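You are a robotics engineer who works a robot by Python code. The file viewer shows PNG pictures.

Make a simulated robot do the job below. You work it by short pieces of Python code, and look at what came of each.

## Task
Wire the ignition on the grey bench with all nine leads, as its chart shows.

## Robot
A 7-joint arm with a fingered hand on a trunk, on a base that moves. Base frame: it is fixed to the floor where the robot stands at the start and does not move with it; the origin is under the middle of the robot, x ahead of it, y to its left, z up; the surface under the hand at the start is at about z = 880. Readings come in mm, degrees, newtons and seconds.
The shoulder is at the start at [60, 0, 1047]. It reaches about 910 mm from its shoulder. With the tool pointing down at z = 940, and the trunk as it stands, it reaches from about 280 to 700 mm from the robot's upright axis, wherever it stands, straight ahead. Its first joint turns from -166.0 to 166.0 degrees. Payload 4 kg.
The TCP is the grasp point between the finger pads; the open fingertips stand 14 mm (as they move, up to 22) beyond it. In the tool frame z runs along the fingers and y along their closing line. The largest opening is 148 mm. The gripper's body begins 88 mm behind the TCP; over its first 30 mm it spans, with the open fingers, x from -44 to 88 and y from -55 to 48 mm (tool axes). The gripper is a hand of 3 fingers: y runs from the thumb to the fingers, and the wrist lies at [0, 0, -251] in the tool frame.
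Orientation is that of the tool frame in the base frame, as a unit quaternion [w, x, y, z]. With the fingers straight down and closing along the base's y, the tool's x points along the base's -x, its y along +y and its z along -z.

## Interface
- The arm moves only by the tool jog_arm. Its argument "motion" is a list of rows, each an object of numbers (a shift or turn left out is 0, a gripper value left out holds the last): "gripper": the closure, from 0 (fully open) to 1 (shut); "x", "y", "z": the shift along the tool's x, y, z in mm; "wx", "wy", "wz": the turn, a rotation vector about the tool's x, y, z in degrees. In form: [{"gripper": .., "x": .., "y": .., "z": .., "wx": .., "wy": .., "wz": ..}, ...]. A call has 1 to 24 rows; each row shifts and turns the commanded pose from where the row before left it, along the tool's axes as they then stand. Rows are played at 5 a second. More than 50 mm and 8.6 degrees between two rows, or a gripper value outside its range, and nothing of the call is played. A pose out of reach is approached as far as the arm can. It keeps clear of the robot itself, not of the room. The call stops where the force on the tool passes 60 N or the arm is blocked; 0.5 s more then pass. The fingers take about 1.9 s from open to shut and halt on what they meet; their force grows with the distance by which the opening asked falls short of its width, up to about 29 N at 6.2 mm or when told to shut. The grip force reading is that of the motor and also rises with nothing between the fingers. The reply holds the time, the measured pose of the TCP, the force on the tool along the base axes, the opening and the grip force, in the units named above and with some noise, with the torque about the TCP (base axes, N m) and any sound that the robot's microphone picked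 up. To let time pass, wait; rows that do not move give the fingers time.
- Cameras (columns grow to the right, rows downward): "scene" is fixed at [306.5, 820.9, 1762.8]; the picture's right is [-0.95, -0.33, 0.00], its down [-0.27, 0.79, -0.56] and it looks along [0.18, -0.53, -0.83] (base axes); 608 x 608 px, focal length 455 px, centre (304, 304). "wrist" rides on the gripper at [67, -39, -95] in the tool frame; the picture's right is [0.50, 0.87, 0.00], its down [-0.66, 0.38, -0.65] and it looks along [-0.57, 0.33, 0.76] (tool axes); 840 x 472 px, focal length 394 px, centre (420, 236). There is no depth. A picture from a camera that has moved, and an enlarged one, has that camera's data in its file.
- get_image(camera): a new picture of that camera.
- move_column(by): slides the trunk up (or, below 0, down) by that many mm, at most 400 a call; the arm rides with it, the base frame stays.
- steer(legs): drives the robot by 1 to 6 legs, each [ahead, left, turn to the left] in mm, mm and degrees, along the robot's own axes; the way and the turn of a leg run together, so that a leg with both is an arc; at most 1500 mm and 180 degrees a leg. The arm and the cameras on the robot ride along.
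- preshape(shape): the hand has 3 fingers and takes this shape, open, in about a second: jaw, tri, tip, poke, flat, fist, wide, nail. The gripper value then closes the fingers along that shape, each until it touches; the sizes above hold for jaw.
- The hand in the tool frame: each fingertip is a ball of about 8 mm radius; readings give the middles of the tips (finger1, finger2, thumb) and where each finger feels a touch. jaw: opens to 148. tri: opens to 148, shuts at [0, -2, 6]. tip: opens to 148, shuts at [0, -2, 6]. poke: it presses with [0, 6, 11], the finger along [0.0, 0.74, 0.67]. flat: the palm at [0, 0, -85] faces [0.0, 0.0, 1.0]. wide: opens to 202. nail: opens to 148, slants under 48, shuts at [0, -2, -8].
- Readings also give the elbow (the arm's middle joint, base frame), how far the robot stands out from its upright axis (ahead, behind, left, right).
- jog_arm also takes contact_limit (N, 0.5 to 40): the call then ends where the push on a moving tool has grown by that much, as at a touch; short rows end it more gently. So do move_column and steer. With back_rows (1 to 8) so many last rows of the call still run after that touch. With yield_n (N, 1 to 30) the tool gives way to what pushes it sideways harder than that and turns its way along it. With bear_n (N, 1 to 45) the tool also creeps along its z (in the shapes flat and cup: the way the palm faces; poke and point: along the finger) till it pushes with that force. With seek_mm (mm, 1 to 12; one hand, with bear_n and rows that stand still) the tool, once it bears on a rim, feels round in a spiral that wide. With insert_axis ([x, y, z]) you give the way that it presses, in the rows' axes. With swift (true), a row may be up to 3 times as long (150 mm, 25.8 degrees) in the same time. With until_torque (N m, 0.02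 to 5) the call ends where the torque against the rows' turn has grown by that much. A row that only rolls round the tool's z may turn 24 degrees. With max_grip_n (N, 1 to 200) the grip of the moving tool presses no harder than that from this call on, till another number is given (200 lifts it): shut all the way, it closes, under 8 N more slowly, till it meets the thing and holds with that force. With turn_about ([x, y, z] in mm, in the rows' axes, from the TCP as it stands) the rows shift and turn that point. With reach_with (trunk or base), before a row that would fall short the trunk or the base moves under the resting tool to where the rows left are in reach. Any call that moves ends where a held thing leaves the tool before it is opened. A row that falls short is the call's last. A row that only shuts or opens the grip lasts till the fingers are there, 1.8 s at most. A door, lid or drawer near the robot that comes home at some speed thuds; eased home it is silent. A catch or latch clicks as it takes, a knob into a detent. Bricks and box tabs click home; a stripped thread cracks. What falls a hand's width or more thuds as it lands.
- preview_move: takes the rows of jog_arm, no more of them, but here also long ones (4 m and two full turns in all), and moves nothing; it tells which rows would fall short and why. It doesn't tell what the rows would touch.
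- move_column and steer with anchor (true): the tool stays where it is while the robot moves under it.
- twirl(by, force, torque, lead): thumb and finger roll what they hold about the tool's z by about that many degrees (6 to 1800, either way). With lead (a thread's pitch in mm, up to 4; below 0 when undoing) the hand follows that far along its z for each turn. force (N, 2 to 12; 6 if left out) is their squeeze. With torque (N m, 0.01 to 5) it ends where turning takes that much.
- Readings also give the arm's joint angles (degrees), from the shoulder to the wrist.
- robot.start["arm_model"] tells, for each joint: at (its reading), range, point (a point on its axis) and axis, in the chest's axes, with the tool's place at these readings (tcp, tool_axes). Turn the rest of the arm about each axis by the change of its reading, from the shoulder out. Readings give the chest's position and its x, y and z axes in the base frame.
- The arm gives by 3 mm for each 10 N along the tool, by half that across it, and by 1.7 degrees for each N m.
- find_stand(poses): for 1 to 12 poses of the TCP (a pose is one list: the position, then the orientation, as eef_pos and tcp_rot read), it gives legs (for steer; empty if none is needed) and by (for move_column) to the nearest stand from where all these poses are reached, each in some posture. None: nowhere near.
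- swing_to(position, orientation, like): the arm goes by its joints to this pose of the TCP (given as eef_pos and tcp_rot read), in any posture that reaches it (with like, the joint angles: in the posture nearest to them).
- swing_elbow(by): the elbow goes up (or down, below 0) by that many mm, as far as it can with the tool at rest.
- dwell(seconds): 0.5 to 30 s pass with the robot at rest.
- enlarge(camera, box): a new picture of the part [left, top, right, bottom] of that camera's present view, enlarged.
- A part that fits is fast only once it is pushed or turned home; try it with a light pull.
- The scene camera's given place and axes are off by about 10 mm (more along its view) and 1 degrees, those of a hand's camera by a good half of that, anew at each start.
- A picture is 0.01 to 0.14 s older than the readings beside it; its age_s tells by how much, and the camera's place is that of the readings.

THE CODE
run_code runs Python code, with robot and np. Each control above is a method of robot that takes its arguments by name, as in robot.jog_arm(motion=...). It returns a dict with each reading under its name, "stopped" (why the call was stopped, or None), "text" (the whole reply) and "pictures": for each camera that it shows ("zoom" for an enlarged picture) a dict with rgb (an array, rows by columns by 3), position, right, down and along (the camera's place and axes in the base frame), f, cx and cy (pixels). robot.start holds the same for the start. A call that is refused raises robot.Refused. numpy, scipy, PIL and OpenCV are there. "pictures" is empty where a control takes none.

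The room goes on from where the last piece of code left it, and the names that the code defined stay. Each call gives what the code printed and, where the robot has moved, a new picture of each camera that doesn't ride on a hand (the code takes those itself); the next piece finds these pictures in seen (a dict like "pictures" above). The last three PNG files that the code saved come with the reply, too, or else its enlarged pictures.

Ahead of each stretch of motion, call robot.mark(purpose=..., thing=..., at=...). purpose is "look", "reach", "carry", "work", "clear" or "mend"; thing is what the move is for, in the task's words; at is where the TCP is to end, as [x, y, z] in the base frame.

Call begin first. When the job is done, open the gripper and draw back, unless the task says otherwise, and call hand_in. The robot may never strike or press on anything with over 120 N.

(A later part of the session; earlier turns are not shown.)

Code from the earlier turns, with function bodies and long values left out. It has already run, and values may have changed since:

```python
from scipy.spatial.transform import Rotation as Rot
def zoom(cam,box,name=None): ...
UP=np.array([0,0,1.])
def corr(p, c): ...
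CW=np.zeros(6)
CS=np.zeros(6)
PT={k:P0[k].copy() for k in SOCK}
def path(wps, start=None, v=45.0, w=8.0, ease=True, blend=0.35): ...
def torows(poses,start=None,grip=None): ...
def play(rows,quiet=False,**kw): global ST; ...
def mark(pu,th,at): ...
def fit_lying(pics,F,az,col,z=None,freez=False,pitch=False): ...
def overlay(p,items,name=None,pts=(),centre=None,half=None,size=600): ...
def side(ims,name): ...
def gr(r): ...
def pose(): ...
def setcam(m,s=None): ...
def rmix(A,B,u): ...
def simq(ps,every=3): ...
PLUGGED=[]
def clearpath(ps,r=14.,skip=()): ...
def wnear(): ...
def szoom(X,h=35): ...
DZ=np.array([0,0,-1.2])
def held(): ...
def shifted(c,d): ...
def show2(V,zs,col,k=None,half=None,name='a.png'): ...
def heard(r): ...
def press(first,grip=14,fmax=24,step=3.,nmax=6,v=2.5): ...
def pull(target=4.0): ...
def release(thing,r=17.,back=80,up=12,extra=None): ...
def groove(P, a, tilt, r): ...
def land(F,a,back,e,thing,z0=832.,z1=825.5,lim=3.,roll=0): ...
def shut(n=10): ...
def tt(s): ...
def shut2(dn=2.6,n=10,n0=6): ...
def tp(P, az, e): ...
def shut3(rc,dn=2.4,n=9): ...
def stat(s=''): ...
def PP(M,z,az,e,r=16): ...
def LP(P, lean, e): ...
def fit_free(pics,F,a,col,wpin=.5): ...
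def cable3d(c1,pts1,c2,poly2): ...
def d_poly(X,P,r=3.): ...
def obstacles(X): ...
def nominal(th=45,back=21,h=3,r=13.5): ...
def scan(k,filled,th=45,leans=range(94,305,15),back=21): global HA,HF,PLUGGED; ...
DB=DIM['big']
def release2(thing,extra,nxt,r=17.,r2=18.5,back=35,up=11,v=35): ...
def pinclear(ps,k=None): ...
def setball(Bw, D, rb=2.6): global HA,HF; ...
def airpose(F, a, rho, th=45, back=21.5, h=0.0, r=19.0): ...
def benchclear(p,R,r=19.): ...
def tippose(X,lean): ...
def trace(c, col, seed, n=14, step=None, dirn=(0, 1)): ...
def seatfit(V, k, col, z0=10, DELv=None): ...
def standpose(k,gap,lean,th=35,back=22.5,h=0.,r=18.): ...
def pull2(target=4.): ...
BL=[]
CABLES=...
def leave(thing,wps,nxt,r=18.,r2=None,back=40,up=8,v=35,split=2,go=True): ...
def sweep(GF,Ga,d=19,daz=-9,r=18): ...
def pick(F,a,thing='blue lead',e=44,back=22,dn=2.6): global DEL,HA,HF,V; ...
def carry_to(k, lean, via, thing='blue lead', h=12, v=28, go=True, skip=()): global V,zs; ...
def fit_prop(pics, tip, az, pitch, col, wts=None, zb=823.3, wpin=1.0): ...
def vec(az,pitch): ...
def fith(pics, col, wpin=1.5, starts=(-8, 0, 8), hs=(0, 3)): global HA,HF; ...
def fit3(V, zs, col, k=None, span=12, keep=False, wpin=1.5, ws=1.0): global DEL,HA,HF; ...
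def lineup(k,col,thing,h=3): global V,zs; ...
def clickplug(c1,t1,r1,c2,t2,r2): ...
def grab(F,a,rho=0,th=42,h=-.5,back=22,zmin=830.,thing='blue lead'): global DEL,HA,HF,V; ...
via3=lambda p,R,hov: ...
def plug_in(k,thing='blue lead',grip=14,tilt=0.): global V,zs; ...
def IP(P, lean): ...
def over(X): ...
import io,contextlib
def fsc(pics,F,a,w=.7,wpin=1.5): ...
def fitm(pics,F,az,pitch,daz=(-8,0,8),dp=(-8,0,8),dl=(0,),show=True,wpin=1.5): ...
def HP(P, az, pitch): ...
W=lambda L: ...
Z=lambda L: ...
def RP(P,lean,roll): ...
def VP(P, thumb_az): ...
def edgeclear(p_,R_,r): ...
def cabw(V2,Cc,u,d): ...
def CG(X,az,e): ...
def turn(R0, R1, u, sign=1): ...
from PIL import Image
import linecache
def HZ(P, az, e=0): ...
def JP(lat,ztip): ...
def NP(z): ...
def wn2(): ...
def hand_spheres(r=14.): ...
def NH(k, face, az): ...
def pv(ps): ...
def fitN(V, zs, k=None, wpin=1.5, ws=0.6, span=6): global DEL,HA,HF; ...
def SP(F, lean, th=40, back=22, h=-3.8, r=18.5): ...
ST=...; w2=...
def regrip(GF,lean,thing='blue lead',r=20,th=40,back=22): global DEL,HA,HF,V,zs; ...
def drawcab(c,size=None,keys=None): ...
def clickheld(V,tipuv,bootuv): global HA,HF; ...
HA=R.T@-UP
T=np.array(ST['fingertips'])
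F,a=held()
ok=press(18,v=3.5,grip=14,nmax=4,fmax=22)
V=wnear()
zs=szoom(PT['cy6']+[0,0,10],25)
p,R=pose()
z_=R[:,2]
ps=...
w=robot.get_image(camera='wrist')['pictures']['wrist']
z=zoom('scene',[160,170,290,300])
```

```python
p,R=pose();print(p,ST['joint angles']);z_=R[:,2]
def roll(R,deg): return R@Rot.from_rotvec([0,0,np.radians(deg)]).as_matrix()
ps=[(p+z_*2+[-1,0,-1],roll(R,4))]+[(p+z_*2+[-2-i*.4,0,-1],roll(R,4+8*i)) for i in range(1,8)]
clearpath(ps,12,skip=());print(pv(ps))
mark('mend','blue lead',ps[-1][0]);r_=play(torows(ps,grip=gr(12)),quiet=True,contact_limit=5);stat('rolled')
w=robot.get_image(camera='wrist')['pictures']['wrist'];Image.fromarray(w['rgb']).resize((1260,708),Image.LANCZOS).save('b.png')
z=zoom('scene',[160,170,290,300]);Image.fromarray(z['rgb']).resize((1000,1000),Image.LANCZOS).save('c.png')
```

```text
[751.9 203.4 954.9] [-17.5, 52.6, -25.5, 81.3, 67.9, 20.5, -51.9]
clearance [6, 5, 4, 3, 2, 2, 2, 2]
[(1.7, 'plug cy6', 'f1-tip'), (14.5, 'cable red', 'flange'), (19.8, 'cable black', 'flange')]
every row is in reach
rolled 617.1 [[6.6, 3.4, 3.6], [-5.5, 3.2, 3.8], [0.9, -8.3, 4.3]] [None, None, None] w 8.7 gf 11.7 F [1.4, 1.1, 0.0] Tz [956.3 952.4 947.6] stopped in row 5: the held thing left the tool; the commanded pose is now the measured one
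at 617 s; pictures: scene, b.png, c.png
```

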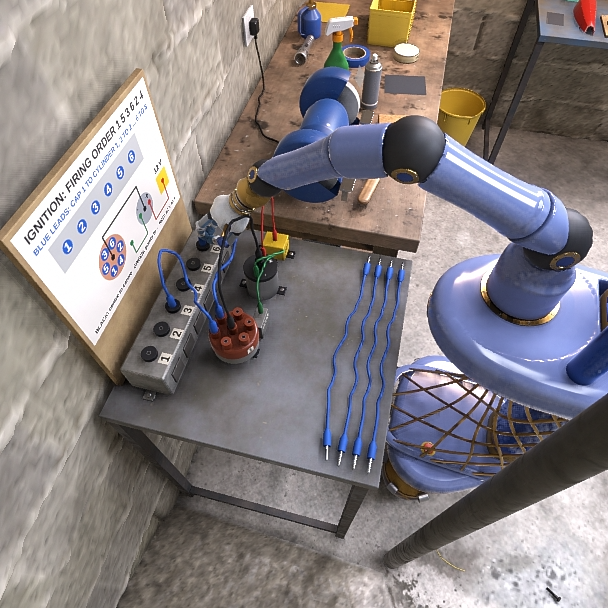

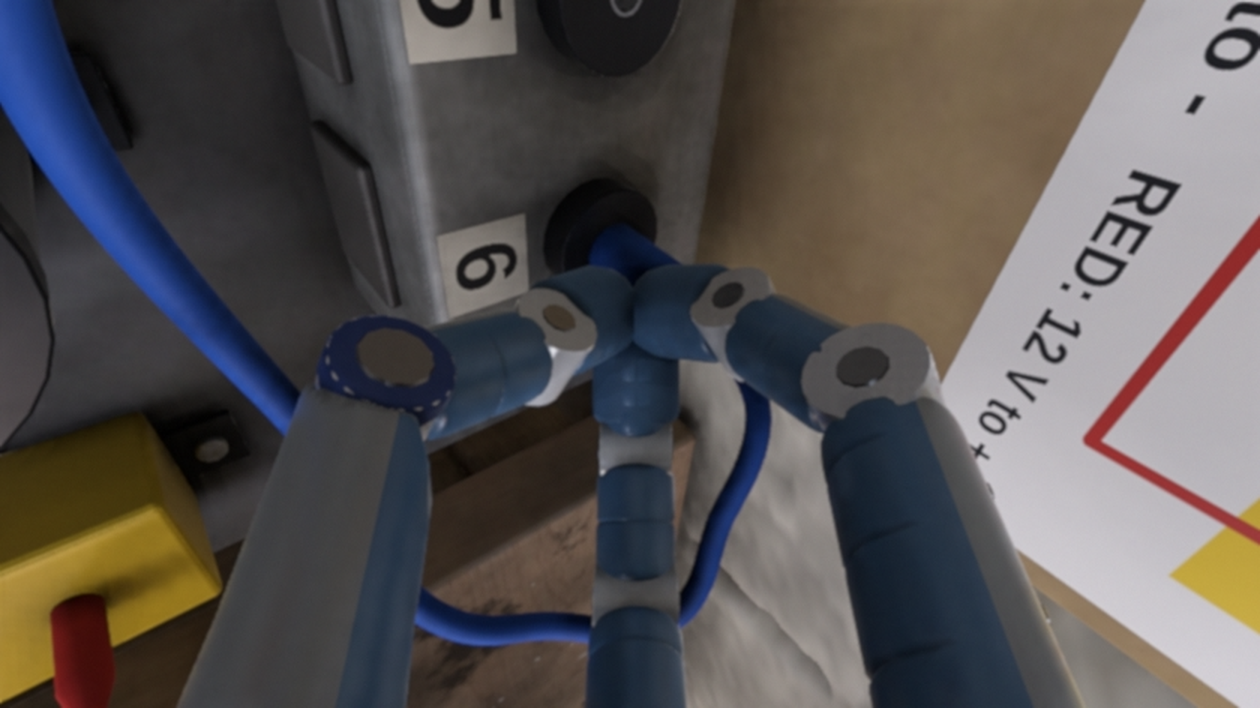

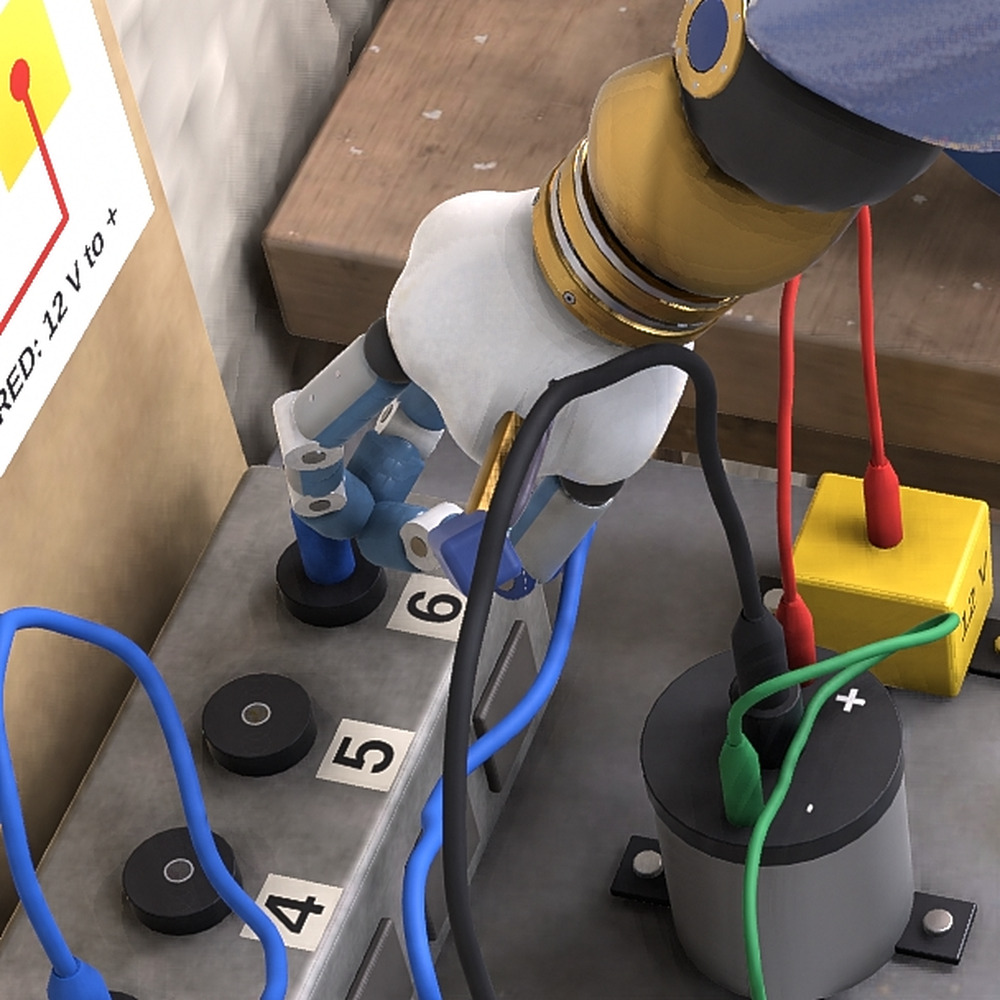

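```python
p,R=pose();z_=R[:,2]
ps=[(p+[-.5*i,0,.3*i],roll(R,8*i)) for i in range(1,10)]
clearpath(ps,14,skip=());print(pv(ps))
r_=play(torows(ps,grip=gr(15)),quiet=True,contact_limit=5);stat('rolled')
w=robot.get_image(camera='wrist')['pictures']['wrist'];Image.fromarray(w['rgb']).resize((1260,708),Image.LANCZOS).save('b.png')
z=zoom('scene',[160,170,290,300]);Image.fromarray(z['rgb']).resize((1000,1000),Image.LANCZOS).save('c.png')
```

```text
clearance [3, 2, 3, 3, 3, 4, 5, 6, 8]
[(2.5, 'plug cy6', 'f1-tip'), (14.1, 'cable red', 'flange'), (23.3, 'cable black', 'flange')]
every row is in reach
rolled 619.4 [[13.9, 6.6, 6.2], [-14.5, 8.0, 5.5], [-0.1, -15.1, 5.9]] [None, None, None] w 14.3 gf 0.0 F [1.5, 5.3, 1.4] Tz [961.7 944.6 951.8] stopped in row 9: the force on the tool changed by as much as was asked; the commanded pose now lies on the row's line, as far along as the tool got
at 619 s; pictures: scene, b.png, c.png
```

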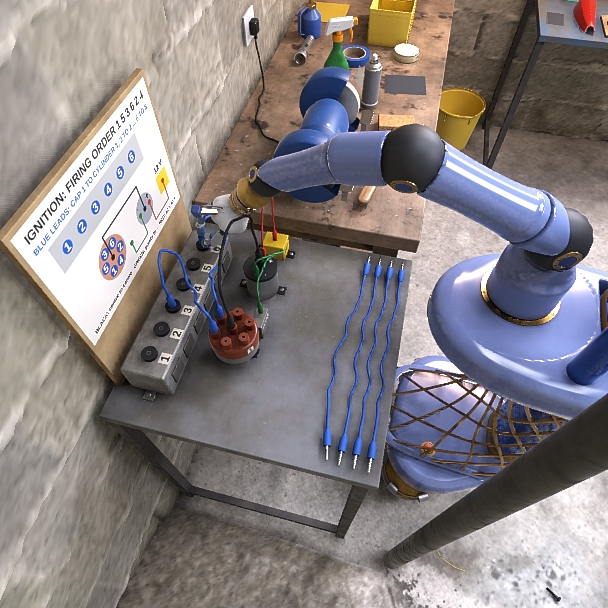

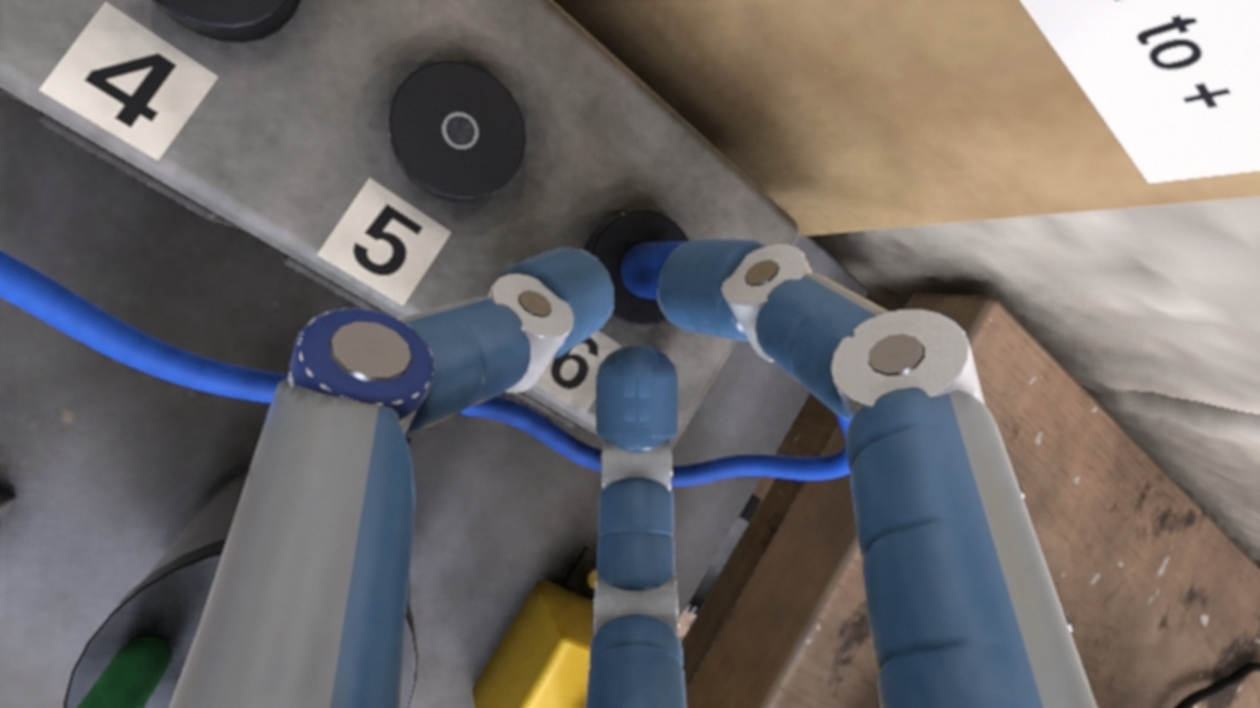

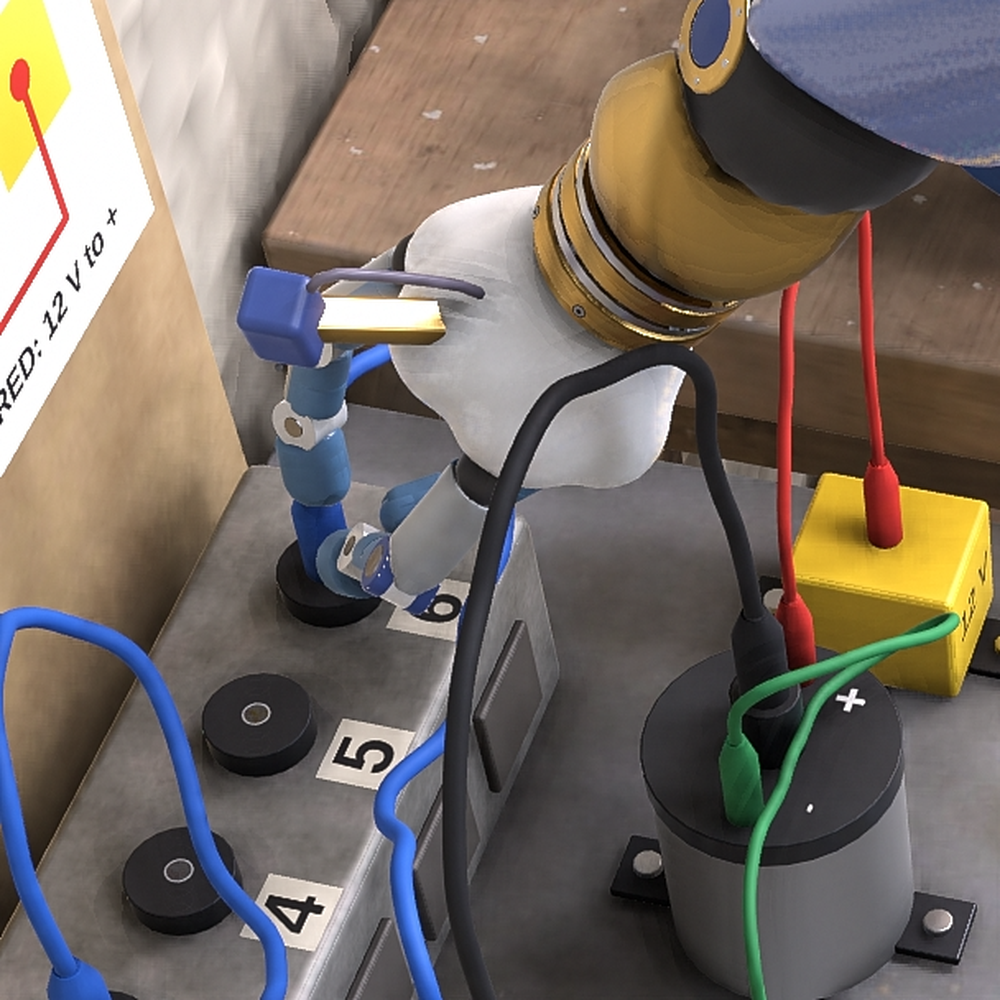

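```python
p,R=pose();z_=R[:,2]
ps=path([(p-z_*10+[0,6,4],R),(p-z_*35+[0,14,25],R),(p-z_*45+[0,18,75],R)],v=9,w=5)
clearpath(ps,15);print(pv(ps))
mark('clear','blue lead',ps[-1][0]);r_=play(torows(ps),quiet=True,contact_limit=7);stat('up')
w=robot.get_image(camera='wrist')['pictures']['wrist'];Image.fromarray(w['rgb']).resize((1260,708),Image.LANCZOS).save('b.png')
z=zoom('scene',[140,170,320,350]);Image.fromarray(z['rgb']).resize((1000,1000),Image.LANCZOS).save('c.png')
```

```text
clearance [8, 16, 17, 17, 18, 17, 16, 16, 16, 18, 20, 23, 27, 30, 31]
[(7.5, 'plug cy6', 'f1-tip'), (18.7, 'cable black', 'flange'), (19.6, 'cable red', 'flange')]
every row is in reach
up 624.6 [[13.3, 7.3, 6.2], [-14.5, 8.0, 5.5], [-0.1, -15.1, 5.9]] [None, None, None] w 14.5 gf 0.1 F [0.1, 0.1, -1.0] Tz [1069.9 1053.2 1060.3]
at 625 s; pictures: scene, b.png, c.png
```

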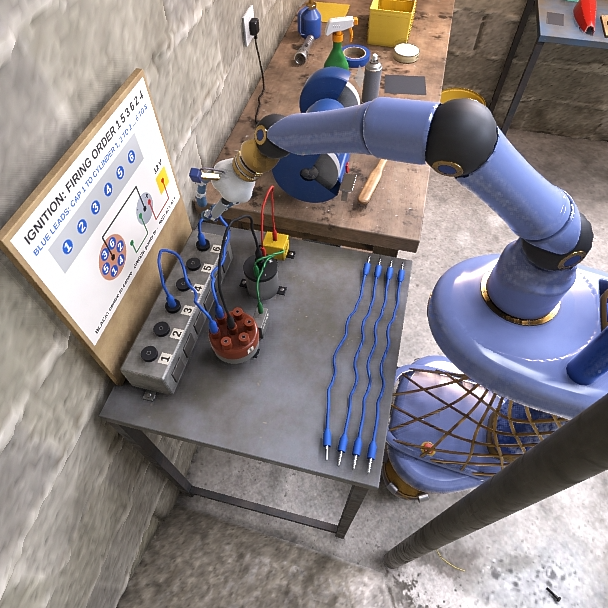

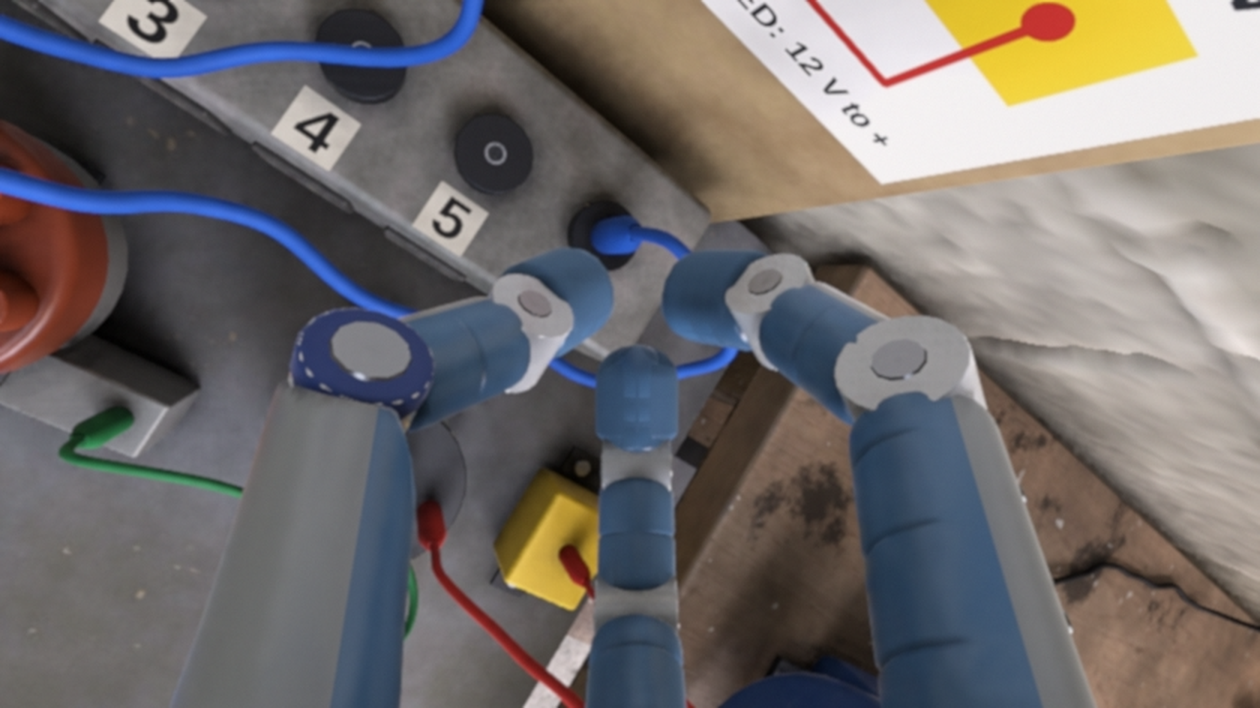

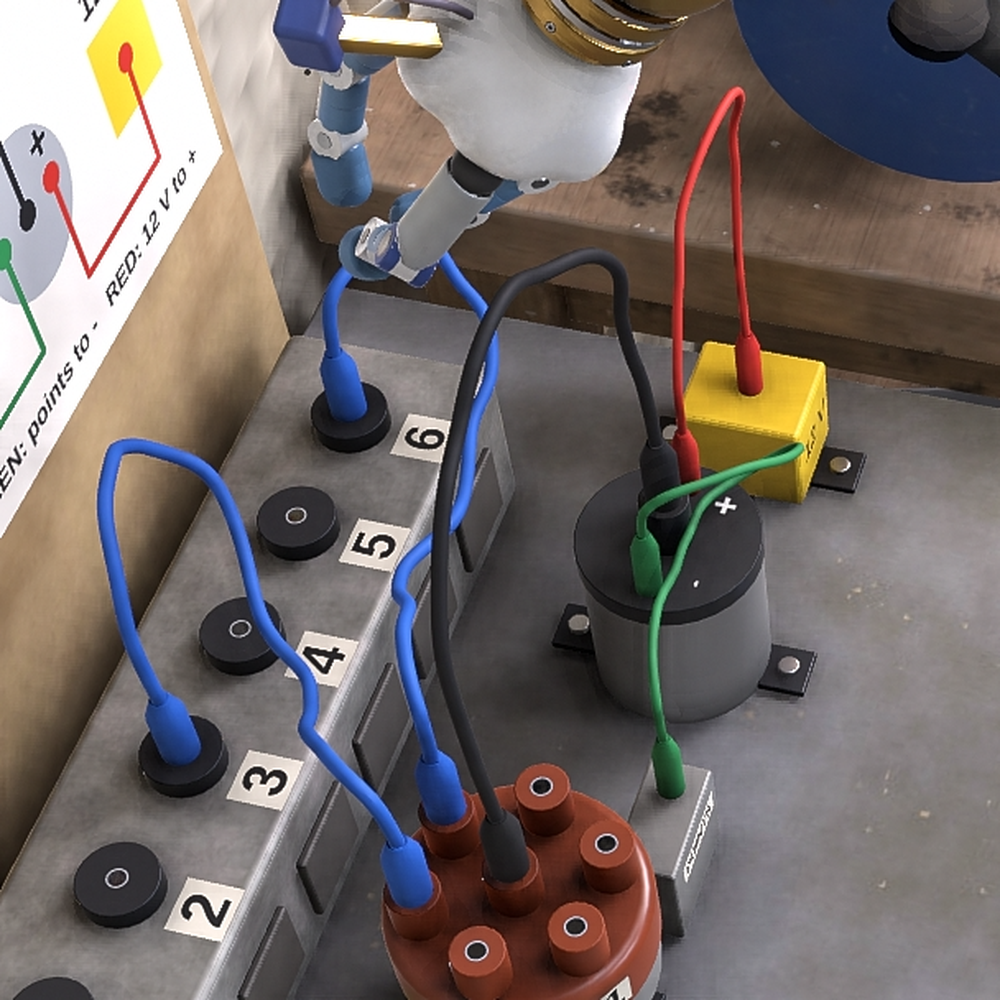

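```python
wb=corr(setcam(w),CW);zc=shifted(corr(z,CS),-DZ);sz=zc['rgb'].shape[0]/1000
s6=np.array([(335,345),(332,300),(350,270),(400,245),(445,258),(485,310),(493,350),(478,410),(468,470),(455,525),(415,550),(400,590),(405,650),(420,710),(432,755)])*sz
A6=cable3d(wb,[(x/1.5,y/1.5) for x,y in[(640,235),(682,252),(728,358),(685,373),(590,380),(555,365),(400,312),(340,285),(270,228),(190,205),(100,200),(5,182)]],zc,s6)
s3=np.array([(392,838),(355,780),(308,730),(308,685),(270,640),(240,560),(215,485),(160,452),(120,445),(105,490),(112,590),(160,700)])*sz
A3=cable3d(wb,[(x/1.5,y/1.5) for x,y in[(5,30),(90,57),(170,67),(290,52),(400,57),(455,40),(472,3)]],zc,s3)
side([Image.fromarray(szoom(PT[k]+[0,0,12],14)['rgb']) for k in('cy6','cap6')],'a.png')
```

```text
[771.4 202.8 961.5] 0.0
[773.  189.4 976.3] 0.0
[792.3  47.2 807.1] 0.0
[741.1 142.9 947.3] 0.0
[712.9 176.9 942.6] 0.1
[709.4 193.6 941.3] 0.1
[691.2 256.8 946.2] 0.1
[ 697.3  271.9 1096. ] 0.0
[690.6 305.  959.7] 0.0
[676.2 343.7 889.3] 0.0
[ 692.1  293.  1110.9] 0.0
[656.6 369.1 944.5] 0.0
[694.5 387.5 953.7] 0.0
[702.1 378.  935. ] 0.0
[714.3 358.6 941.3] 0.1
[743.3 336.9 941. ] 0.2
[767.4 310.5 940.7] 0.0
[778.4 297.1 964.2] 0.1
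[787.1 298.3 977. ] 0.0
at 625 s; pictures: a.png
```

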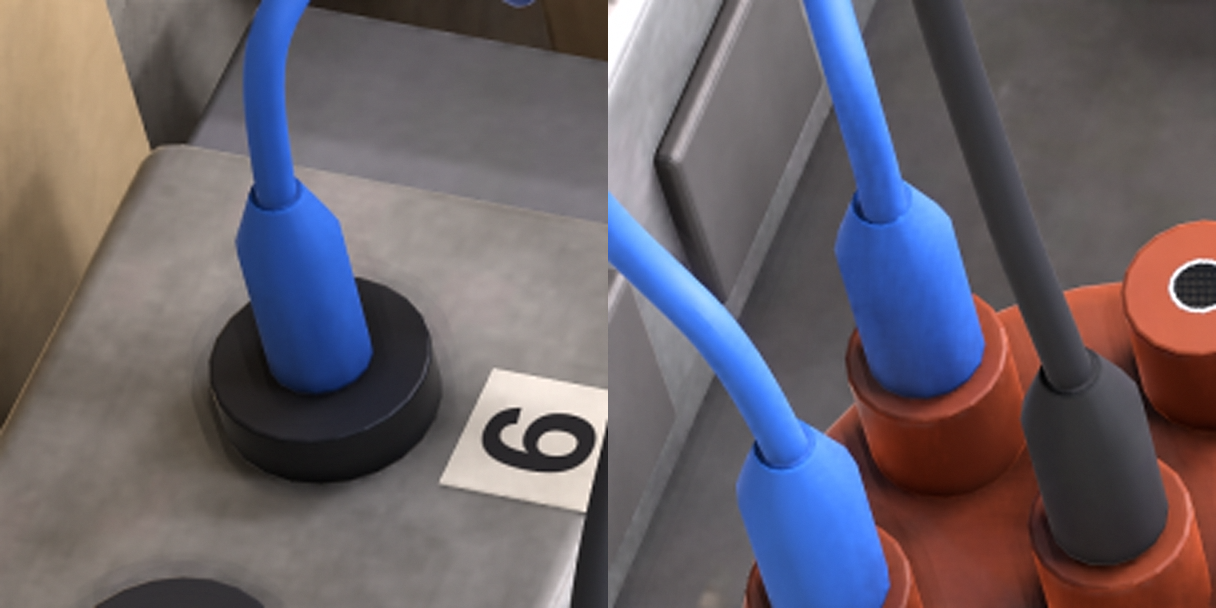

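```python
wf=corr(setcam(w2),CW)
A3b=cable3d(wf,[(x/1.5,y/1.5) for x,y in[(855,268),(825,287),(770,302),(715,320),(680,370),(675,415),(700,447),(750,460),(790,445),(805,410),(795,365),(765,320)]],zc,s3)
CABLES['blue3']=[[642,425,962],[647,427,984],[662,423,993],[680,405,972],[694,388,954],[714,359,941],[743,337,941],[767,310,941],[778,297,964],[787,298,977],[790,325,1010],[780,360,1015],[768,385,985],[762,390,953]]
CABLES['blue6']=[[773,203,951],[772,203,962],[773,189,976],[762,155,972],[741,143,947],[713,177,943],[709,194,941],[691,257,946],[691,305,960],[670,345,975],[652,375,980],[644,388,961]]
drawcab(wf,1260,('blue3',)).save('a.png');drawcab(wb,1260,('blue3','blue6')).save('b.png');drawcab(zc,1000).save('c.png')
```

```text
[-152.9 1355.5 2713.8] 0.3
[-159.  1427.7 2907.3] 30.6
[846.1 137.9 843.8] 66.3
[803.3 185.5 902.2] 62.5
[ 749.1  247.5 1007.3] 67.0
[ 721.1  305.7 1114. ] 69.8
[ 707.8  331.3 1155.2] 70.4
[ 688.1  385.2 1227.8] 68.6
[ 667.7  419.  1269. ] 65.5
[ 650.7  437.4 1295.1] 65.2
[ 658.7  413.  1269.5] 69.2
[ 757.7  263.2 1049.5] 69.1
at 625 s; pictures: a.png, b.png, c.png
```

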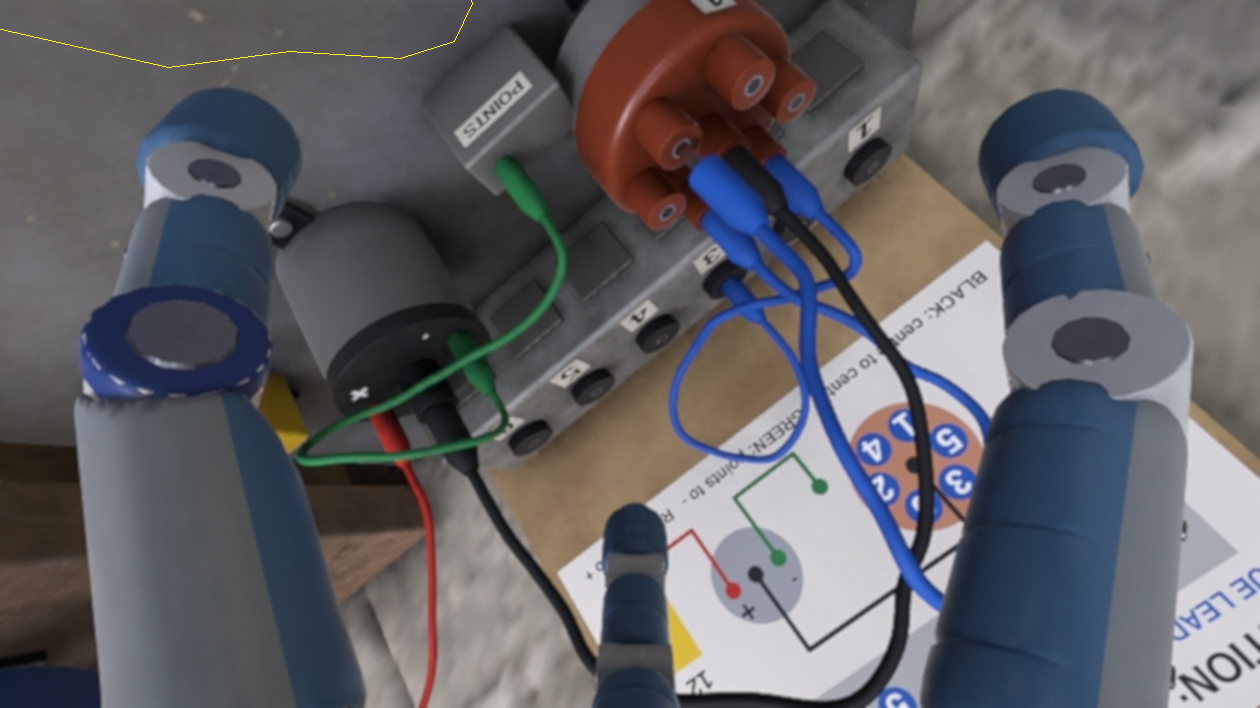

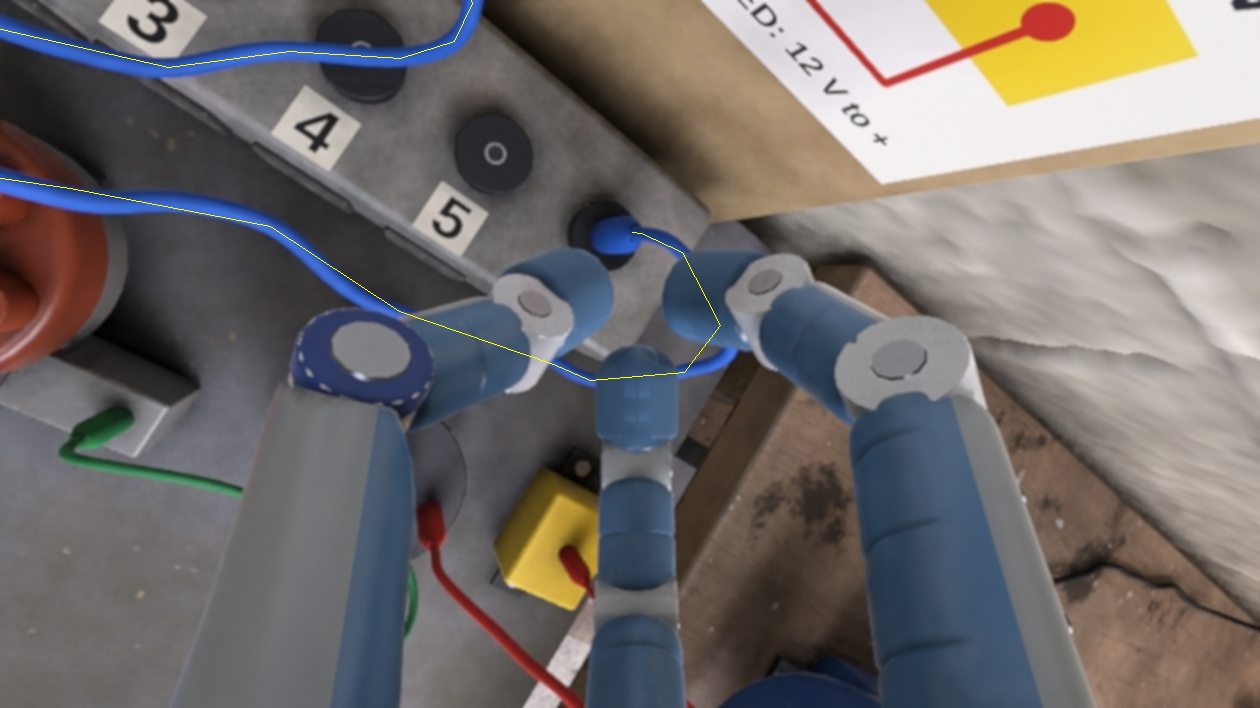

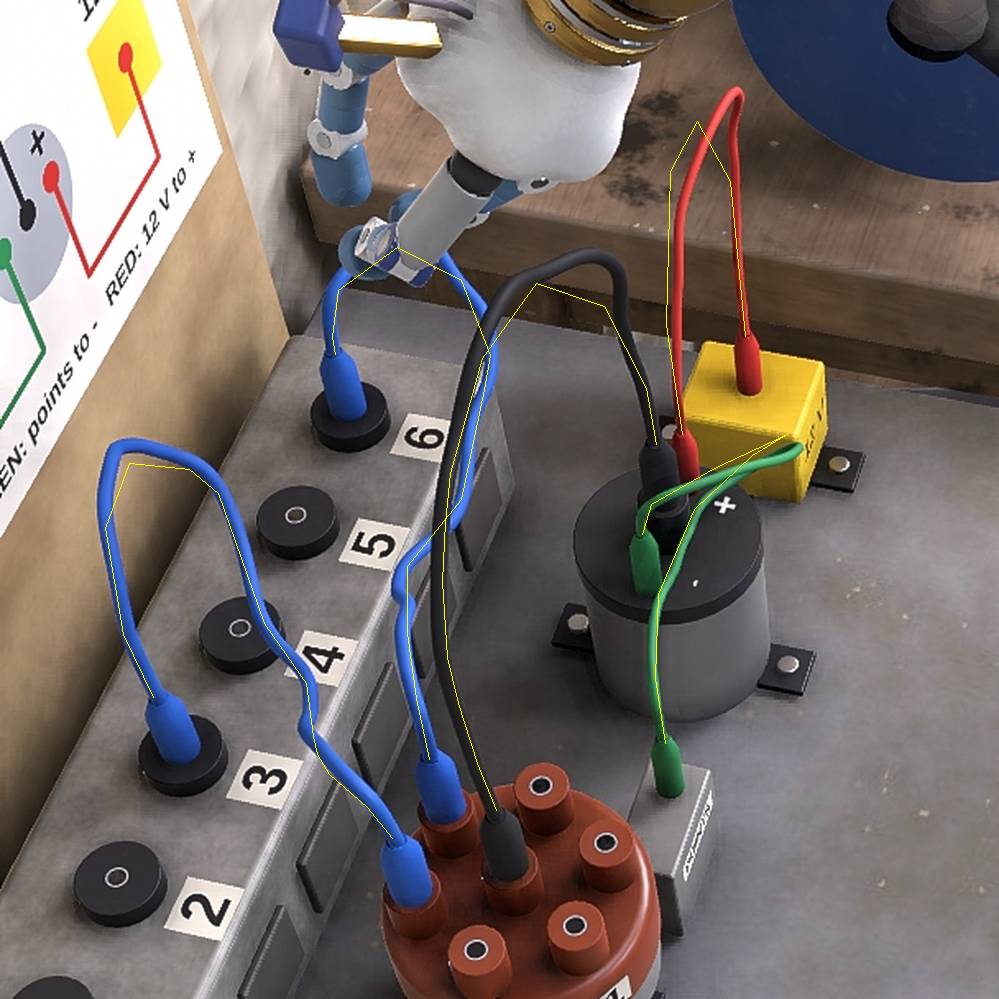

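```python
wf=corr(w2,CW)
A3b=cable3d(wf,[(x/1.5,y/1.5) for x,y in[(855,268),(825,287),(770,302),(715,320),(680,370),(675,415),(700,447),(750,460),(790,445),(805,410),(795,365),(765,320)]],zc,s3)
drawcab(wf,1260,('blue3',)).save('a.png')
```

```text
[648.9 424.4 989.8] 0.2
[665.9 412.2 983.8] 0.1
[692.6 391.3 963.6] 0.1
[710.6 362.2 945.8] 0.2
[753.  326.4 943.9] 0.2
[772.4 303.9 961.9] 0.1
[786.5 303.8 987.9] 0.1
[ 793.4  326.2 1015.1] 0.0
[ 780.4  353.9 1024.5] 0.1
[ 770.2  375.6 1013.3] 0.0
[704.  380.2 998.9] 0.2
[695.3 382.8 969.6] 0.0
at 625 s; pictures: a.png
```

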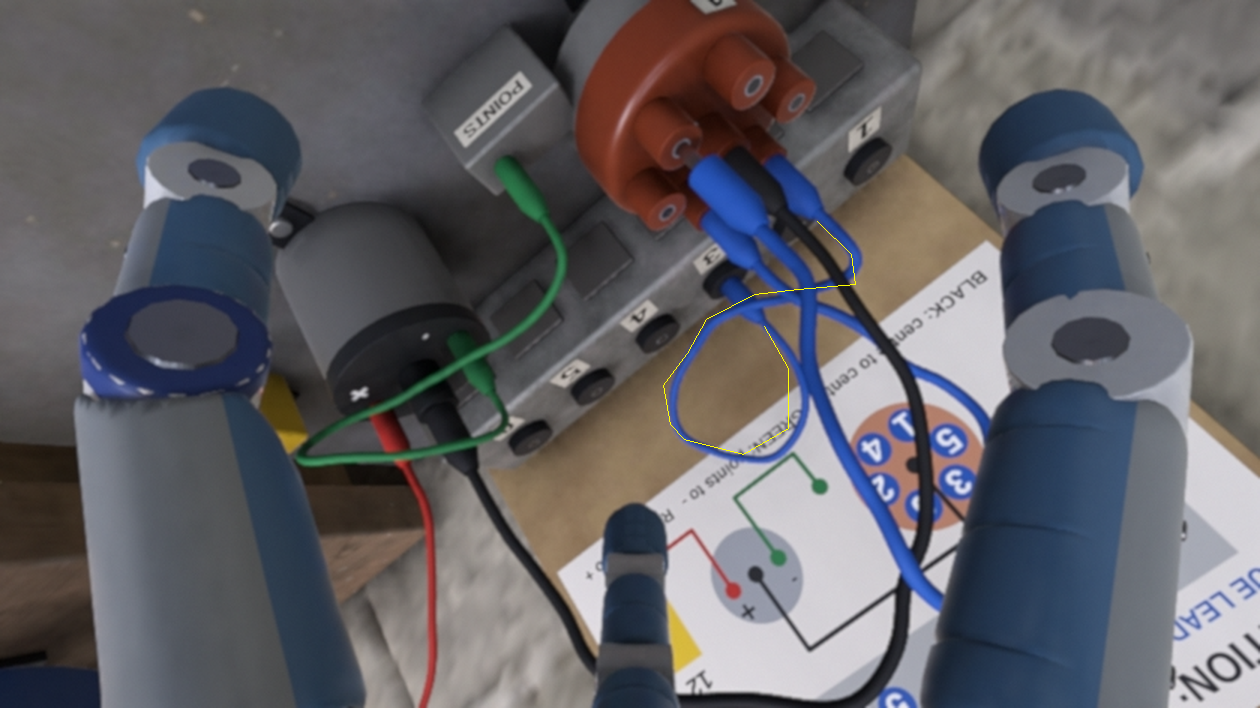

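```python
CABLES['blue3']=[[642,425,962],[649,424,990],[666,412,984],[693,391,964],[711,362,946],[753,326,944],[772,304,962],[786,304,988],[793,326,1015],[780,354,1024],[770,376,1013],[765,388,985],[762,390,953]]
zs=szoom(np.array([320,540,828.]),45);zq=shifted(zs,-DZ);FP={}
for i in(2,3,4,5):
    b=BL[i][0] if isinstance(BL[i],tuple) else BL[i]
    best=None
    for dx,dy in((0,0),(6,-8),(10,-15)) if i==2 else((0,0),):
        with contextlib.redirect_stdout(io.StringIO()): F,a=fit_lying([zq],np.r_[np.array(b[:2])+[dx,dy],828.3],96,'blue',z=828.3)
        s_=fsc([zq],F,a)
        if best is None or s_>best[0]: best=(s_,F,a)
    FP[i]=best[1:];print(i,best,np.degrees(np.arctan2(best[2][1],best[2][0])))
overlay(zq,[(*FP[i],DB) for i in FP],'a.png',centre=np.array([310,550,828.]),half=85,size=900)
for k in ks_ if 0 else []: pass
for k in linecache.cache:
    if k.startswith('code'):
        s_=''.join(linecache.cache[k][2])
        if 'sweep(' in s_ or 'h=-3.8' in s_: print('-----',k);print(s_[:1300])
```

```text
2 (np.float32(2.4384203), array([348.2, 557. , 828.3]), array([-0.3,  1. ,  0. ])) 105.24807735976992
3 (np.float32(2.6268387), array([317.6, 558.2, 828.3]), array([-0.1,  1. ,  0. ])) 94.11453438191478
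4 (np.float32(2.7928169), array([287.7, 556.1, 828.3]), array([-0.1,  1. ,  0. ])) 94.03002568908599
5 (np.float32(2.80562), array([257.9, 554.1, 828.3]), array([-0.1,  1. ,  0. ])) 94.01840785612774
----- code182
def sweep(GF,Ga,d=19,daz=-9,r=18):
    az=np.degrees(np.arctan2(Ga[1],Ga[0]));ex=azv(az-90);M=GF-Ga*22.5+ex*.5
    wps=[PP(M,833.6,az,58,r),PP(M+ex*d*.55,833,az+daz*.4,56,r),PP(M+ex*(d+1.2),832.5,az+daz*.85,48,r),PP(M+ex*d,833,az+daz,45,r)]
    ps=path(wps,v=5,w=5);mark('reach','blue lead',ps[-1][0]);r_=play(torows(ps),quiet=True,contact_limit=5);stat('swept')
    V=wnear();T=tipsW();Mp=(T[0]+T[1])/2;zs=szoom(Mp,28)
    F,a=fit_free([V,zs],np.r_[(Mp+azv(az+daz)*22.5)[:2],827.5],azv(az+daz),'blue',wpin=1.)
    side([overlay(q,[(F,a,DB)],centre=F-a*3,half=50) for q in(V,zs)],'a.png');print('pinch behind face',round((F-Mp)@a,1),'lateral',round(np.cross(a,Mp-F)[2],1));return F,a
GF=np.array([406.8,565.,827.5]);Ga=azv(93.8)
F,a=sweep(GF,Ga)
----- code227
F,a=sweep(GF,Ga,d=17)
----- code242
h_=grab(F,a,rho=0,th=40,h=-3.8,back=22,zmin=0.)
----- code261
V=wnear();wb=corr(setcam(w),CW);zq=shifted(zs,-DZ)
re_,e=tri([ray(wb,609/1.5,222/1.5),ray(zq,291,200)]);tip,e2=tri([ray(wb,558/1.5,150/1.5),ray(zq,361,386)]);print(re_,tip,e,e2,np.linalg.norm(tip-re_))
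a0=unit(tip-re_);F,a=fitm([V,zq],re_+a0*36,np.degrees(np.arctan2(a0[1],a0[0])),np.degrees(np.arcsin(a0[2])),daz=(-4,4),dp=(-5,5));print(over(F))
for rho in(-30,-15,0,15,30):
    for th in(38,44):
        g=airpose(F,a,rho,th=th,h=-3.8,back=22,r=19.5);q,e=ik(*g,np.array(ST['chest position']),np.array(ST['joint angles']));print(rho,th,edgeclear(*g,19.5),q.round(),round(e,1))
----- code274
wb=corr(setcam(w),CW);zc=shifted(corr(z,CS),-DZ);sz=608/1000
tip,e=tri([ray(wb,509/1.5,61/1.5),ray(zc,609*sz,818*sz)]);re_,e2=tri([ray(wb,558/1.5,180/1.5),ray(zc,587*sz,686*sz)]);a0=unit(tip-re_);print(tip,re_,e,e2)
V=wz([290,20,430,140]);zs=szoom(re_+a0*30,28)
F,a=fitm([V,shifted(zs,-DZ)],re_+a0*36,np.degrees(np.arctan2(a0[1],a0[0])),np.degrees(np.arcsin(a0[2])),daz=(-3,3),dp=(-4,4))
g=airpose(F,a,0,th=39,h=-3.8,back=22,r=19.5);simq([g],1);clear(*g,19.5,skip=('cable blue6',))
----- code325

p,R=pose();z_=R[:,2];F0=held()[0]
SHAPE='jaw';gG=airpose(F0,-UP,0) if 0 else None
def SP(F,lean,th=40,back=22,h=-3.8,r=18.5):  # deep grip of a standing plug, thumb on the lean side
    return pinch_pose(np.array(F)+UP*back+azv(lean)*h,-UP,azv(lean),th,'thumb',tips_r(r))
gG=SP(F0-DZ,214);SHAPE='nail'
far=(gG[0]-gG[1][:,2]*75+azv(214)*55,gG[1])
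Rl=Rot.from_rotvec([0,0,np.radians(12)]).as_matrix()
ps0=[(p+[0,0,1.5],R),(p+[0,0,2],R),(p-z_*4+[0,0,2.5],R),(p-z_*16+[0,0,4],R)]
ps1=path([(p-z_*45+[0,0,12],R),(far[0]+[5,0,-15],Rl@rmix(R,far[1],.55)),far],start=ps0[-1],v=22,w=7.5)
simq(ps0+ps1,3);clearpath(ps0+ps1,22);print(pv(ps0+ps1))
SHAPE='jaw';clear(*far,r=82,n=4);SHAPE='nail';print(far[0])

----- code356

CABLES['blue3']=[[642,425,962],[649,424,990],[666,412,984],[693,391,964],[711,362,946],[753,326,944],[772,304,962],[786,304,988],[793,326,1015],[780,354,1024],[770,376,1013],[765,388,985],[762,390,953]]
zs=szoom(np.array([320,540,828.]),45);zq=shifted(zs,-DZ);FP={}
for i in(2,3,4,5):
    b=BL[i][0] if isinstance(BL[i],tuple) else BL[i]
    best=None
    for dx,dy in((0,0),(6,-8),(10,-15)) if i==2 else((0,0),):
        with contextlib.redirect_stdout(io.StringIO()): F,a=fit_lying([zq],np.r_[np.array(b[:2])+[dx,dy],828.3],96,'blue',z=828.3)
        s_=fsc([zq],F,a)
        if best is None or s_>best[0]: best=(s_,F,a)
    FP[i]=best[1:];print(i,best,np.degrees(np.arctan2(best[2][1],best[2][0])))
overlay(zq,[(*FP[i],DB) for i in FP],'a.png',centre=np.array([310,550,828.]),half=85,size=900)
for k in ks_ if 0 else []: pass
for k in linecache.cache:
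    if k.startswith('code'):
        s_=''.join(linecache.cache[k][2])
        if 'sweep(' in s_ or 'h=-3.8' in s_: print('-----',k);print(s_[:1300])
at 625 s; pictures: a.png
```

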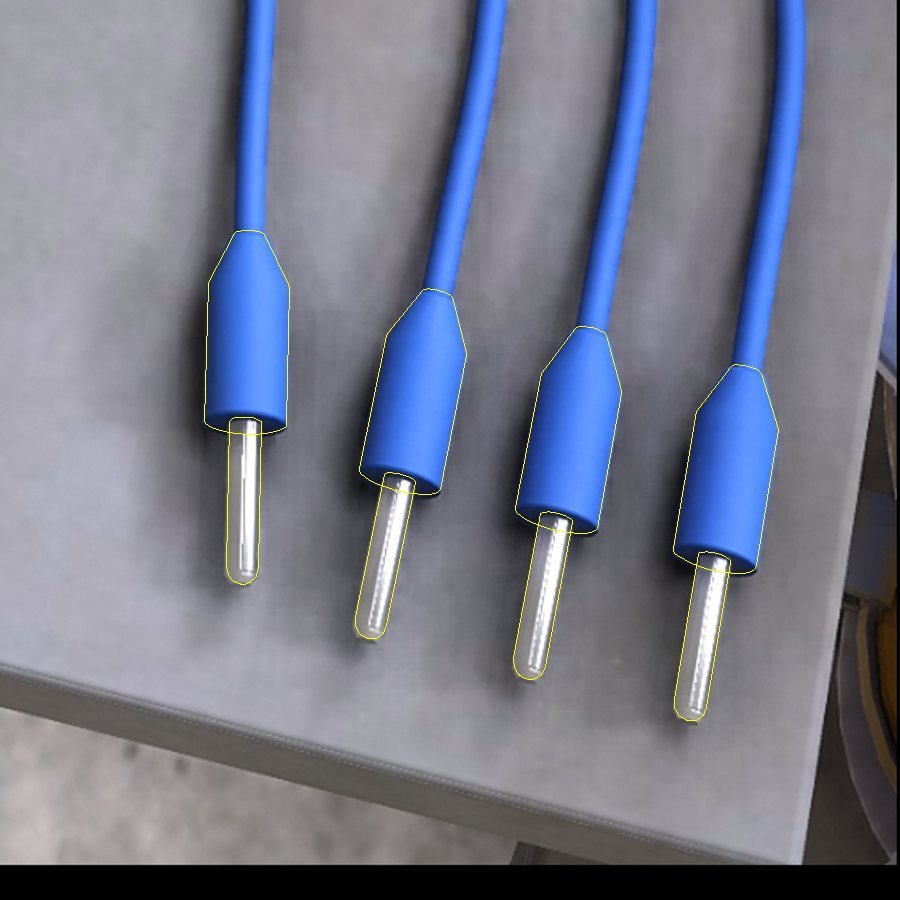

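```python
GF,Ga=FP[2];azp=np.degrees(np.arctan2(Ga[1],Ga[0]));p,R=pose()
g=PP(GF-Ga*22,850,azp,58,18)
wps=[(np.array([712,250,1180.]),R),(np.array([590,380,1185.]),rmix(R,g[1],.25)),(np.array([420,490,990.]),rmix(R,g[1],.8)),(g[0]+[4,-4,35],g[1]),g]
ps=path(wps,v=42,w=7.5);clearpath(ps,18);simq(ps,3);t=pv(ps);print(t)
if 'every row' in t:
    mark('reach','blue lead',g[0]);play(torows(ps,grip=gr(18)),quiet=True);stat('over')
    V=wnear();F,a=fit_lying([V],GF,azp,'blue',z=828.3);overlay(V,[(F,a,DB)],'a.png',centre=F-a*10,half=50)
```

```text
clearance [37, 52, 73, 67, 51, 42, 48, 61, 66, 68, 77, 89, 104, 123, 128, 129, 140, 155, 157, 156]
[(36.8, 'cable black', 'thumb-prox'), (47.5, 'cable red', 'f2-mid'), (105.1, 'cable blue6', 'f2-tip')]
[ 718.9  224.  1085.1] [-33.  41. -46.  86.  61.  34.  37.] 0.0 elbow [ 264.8  280.8 1383.5] wrist [ 563.1  202.  1280.7] cam [ 701.5  268.2 1198.2]
[ 696.2  266.4 1178.2] [-43.  36. -56.  80.  49.  46.  53.] 0.0 elbow [ 226.6  296.8 1406.3] wrist [ 545.7  240.6 1377.4] cam [ 681.4  308.9 1292.2]
[ 616.2  351.5 1182.2] [-59.  30. -61.  87.  43.  51.  64.] 0.0 elbow [ 170.5  312.9 1429.4] wrist [ 494.1  306.6 1396.9] cam [ 615.4  385.6 1300. ]
[ 540.8  411.8 1128.5] [-67.  27. -58.  97.  44.  51.  67.] 0.0 elbow [ 144.6  315.7 1437.8] wrist [ 458.1  342.8 1355.3] cam [ 558.6  435.7 1247.5]
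[ 468.5  458.6 1045.7] [-66.  29. -49. 108.  55.  49.  61.] 0.0 elbow [ 149.   326.2 1430.8] wrist [ 432.2  364.1 1275.4] cam [ 507.3  472.2 1161.2]
[399.9 504.6 959.7] [-62.  36. -38. 114.  71.  49.  51.] 0.0 elbow [ 172.4  354.1 1403.7] wrist [ 408.   388.3 1182. ] cam [ 457.9  509.9 1067.7]
[354.1 538.7 871.6] [-58.  47. -28. 114.  86.  49.  39.] 0.0 elbow [ 204.8  391.1 1351.8] wrist [ 389.1  410.4 1084.5] cam [423.3 539.7 972.9]
[352.8 540.1 859.9] [-58.  49. -27. 114.  88.  48.  38.] 0.0 elbow [ 208.9  395.5 1343.9] wrist [ 387.8  411.7 1072.7] cam [422.  541.  961.1]
every row is in reach
over 629.1 [[16.2, 9.6, 6.1], [-15.1, 9.0, 6.3], [0.1, -18.3, 5.3]] [None, None, None] w 19.6 gf 0.0 F [0.0, 0.2, 0.6] Tz [848.2 848.2 863.5]  
blue face [349.7 556.6 828.3] az 105.3 pitch 0.0 score 0.58
at 629 s; pictures: scene, a.png
```

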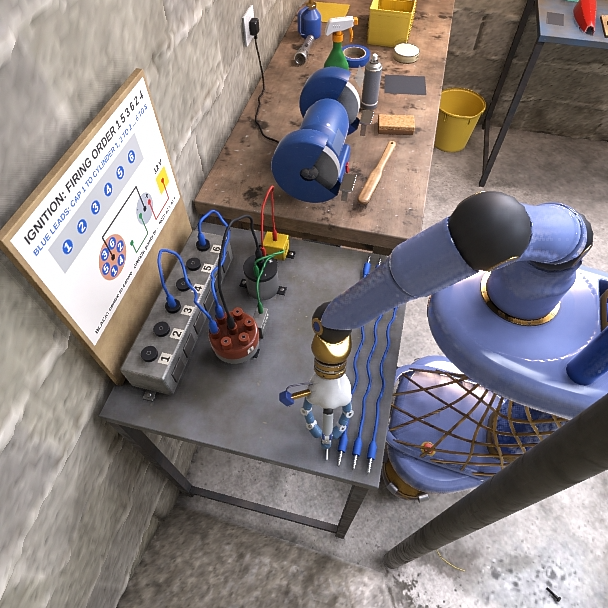

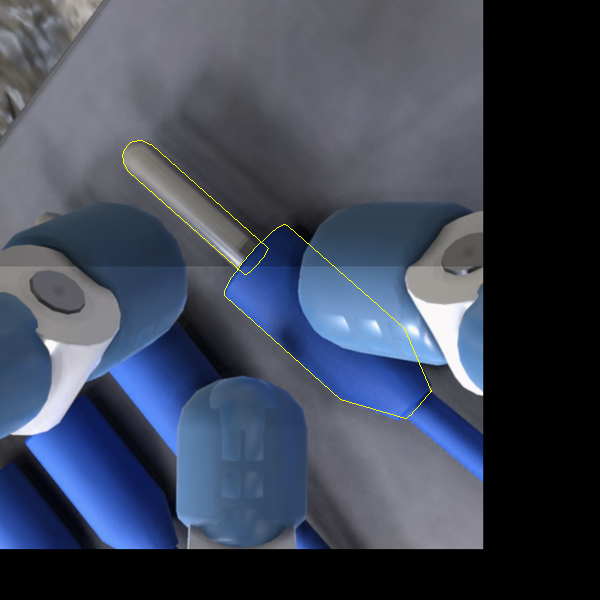

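```python
GF,Ga=F.copy(),a.copy();F,a=sweep(GF,Ga,d=13,daz=-7)
```

```text
swept 631.2 [[16.2, 9.6, 6.1], [-15.8, 8.8, 5.7], [0.1, -18.3, 5.3]] [None, None, None] w 19.9 gf 0.1 F [-1.1, -0.1, -0.1] Tz [831.7 832.6 852. ]  
blue face [365.1 561.5 827.1] az 95.9 pitch -1.2 score 1.26 tip [362.  591.3 826.5]
pinch behind face 24.3 lateral -1.4
at 631 s; pictures: scene, a.png
```

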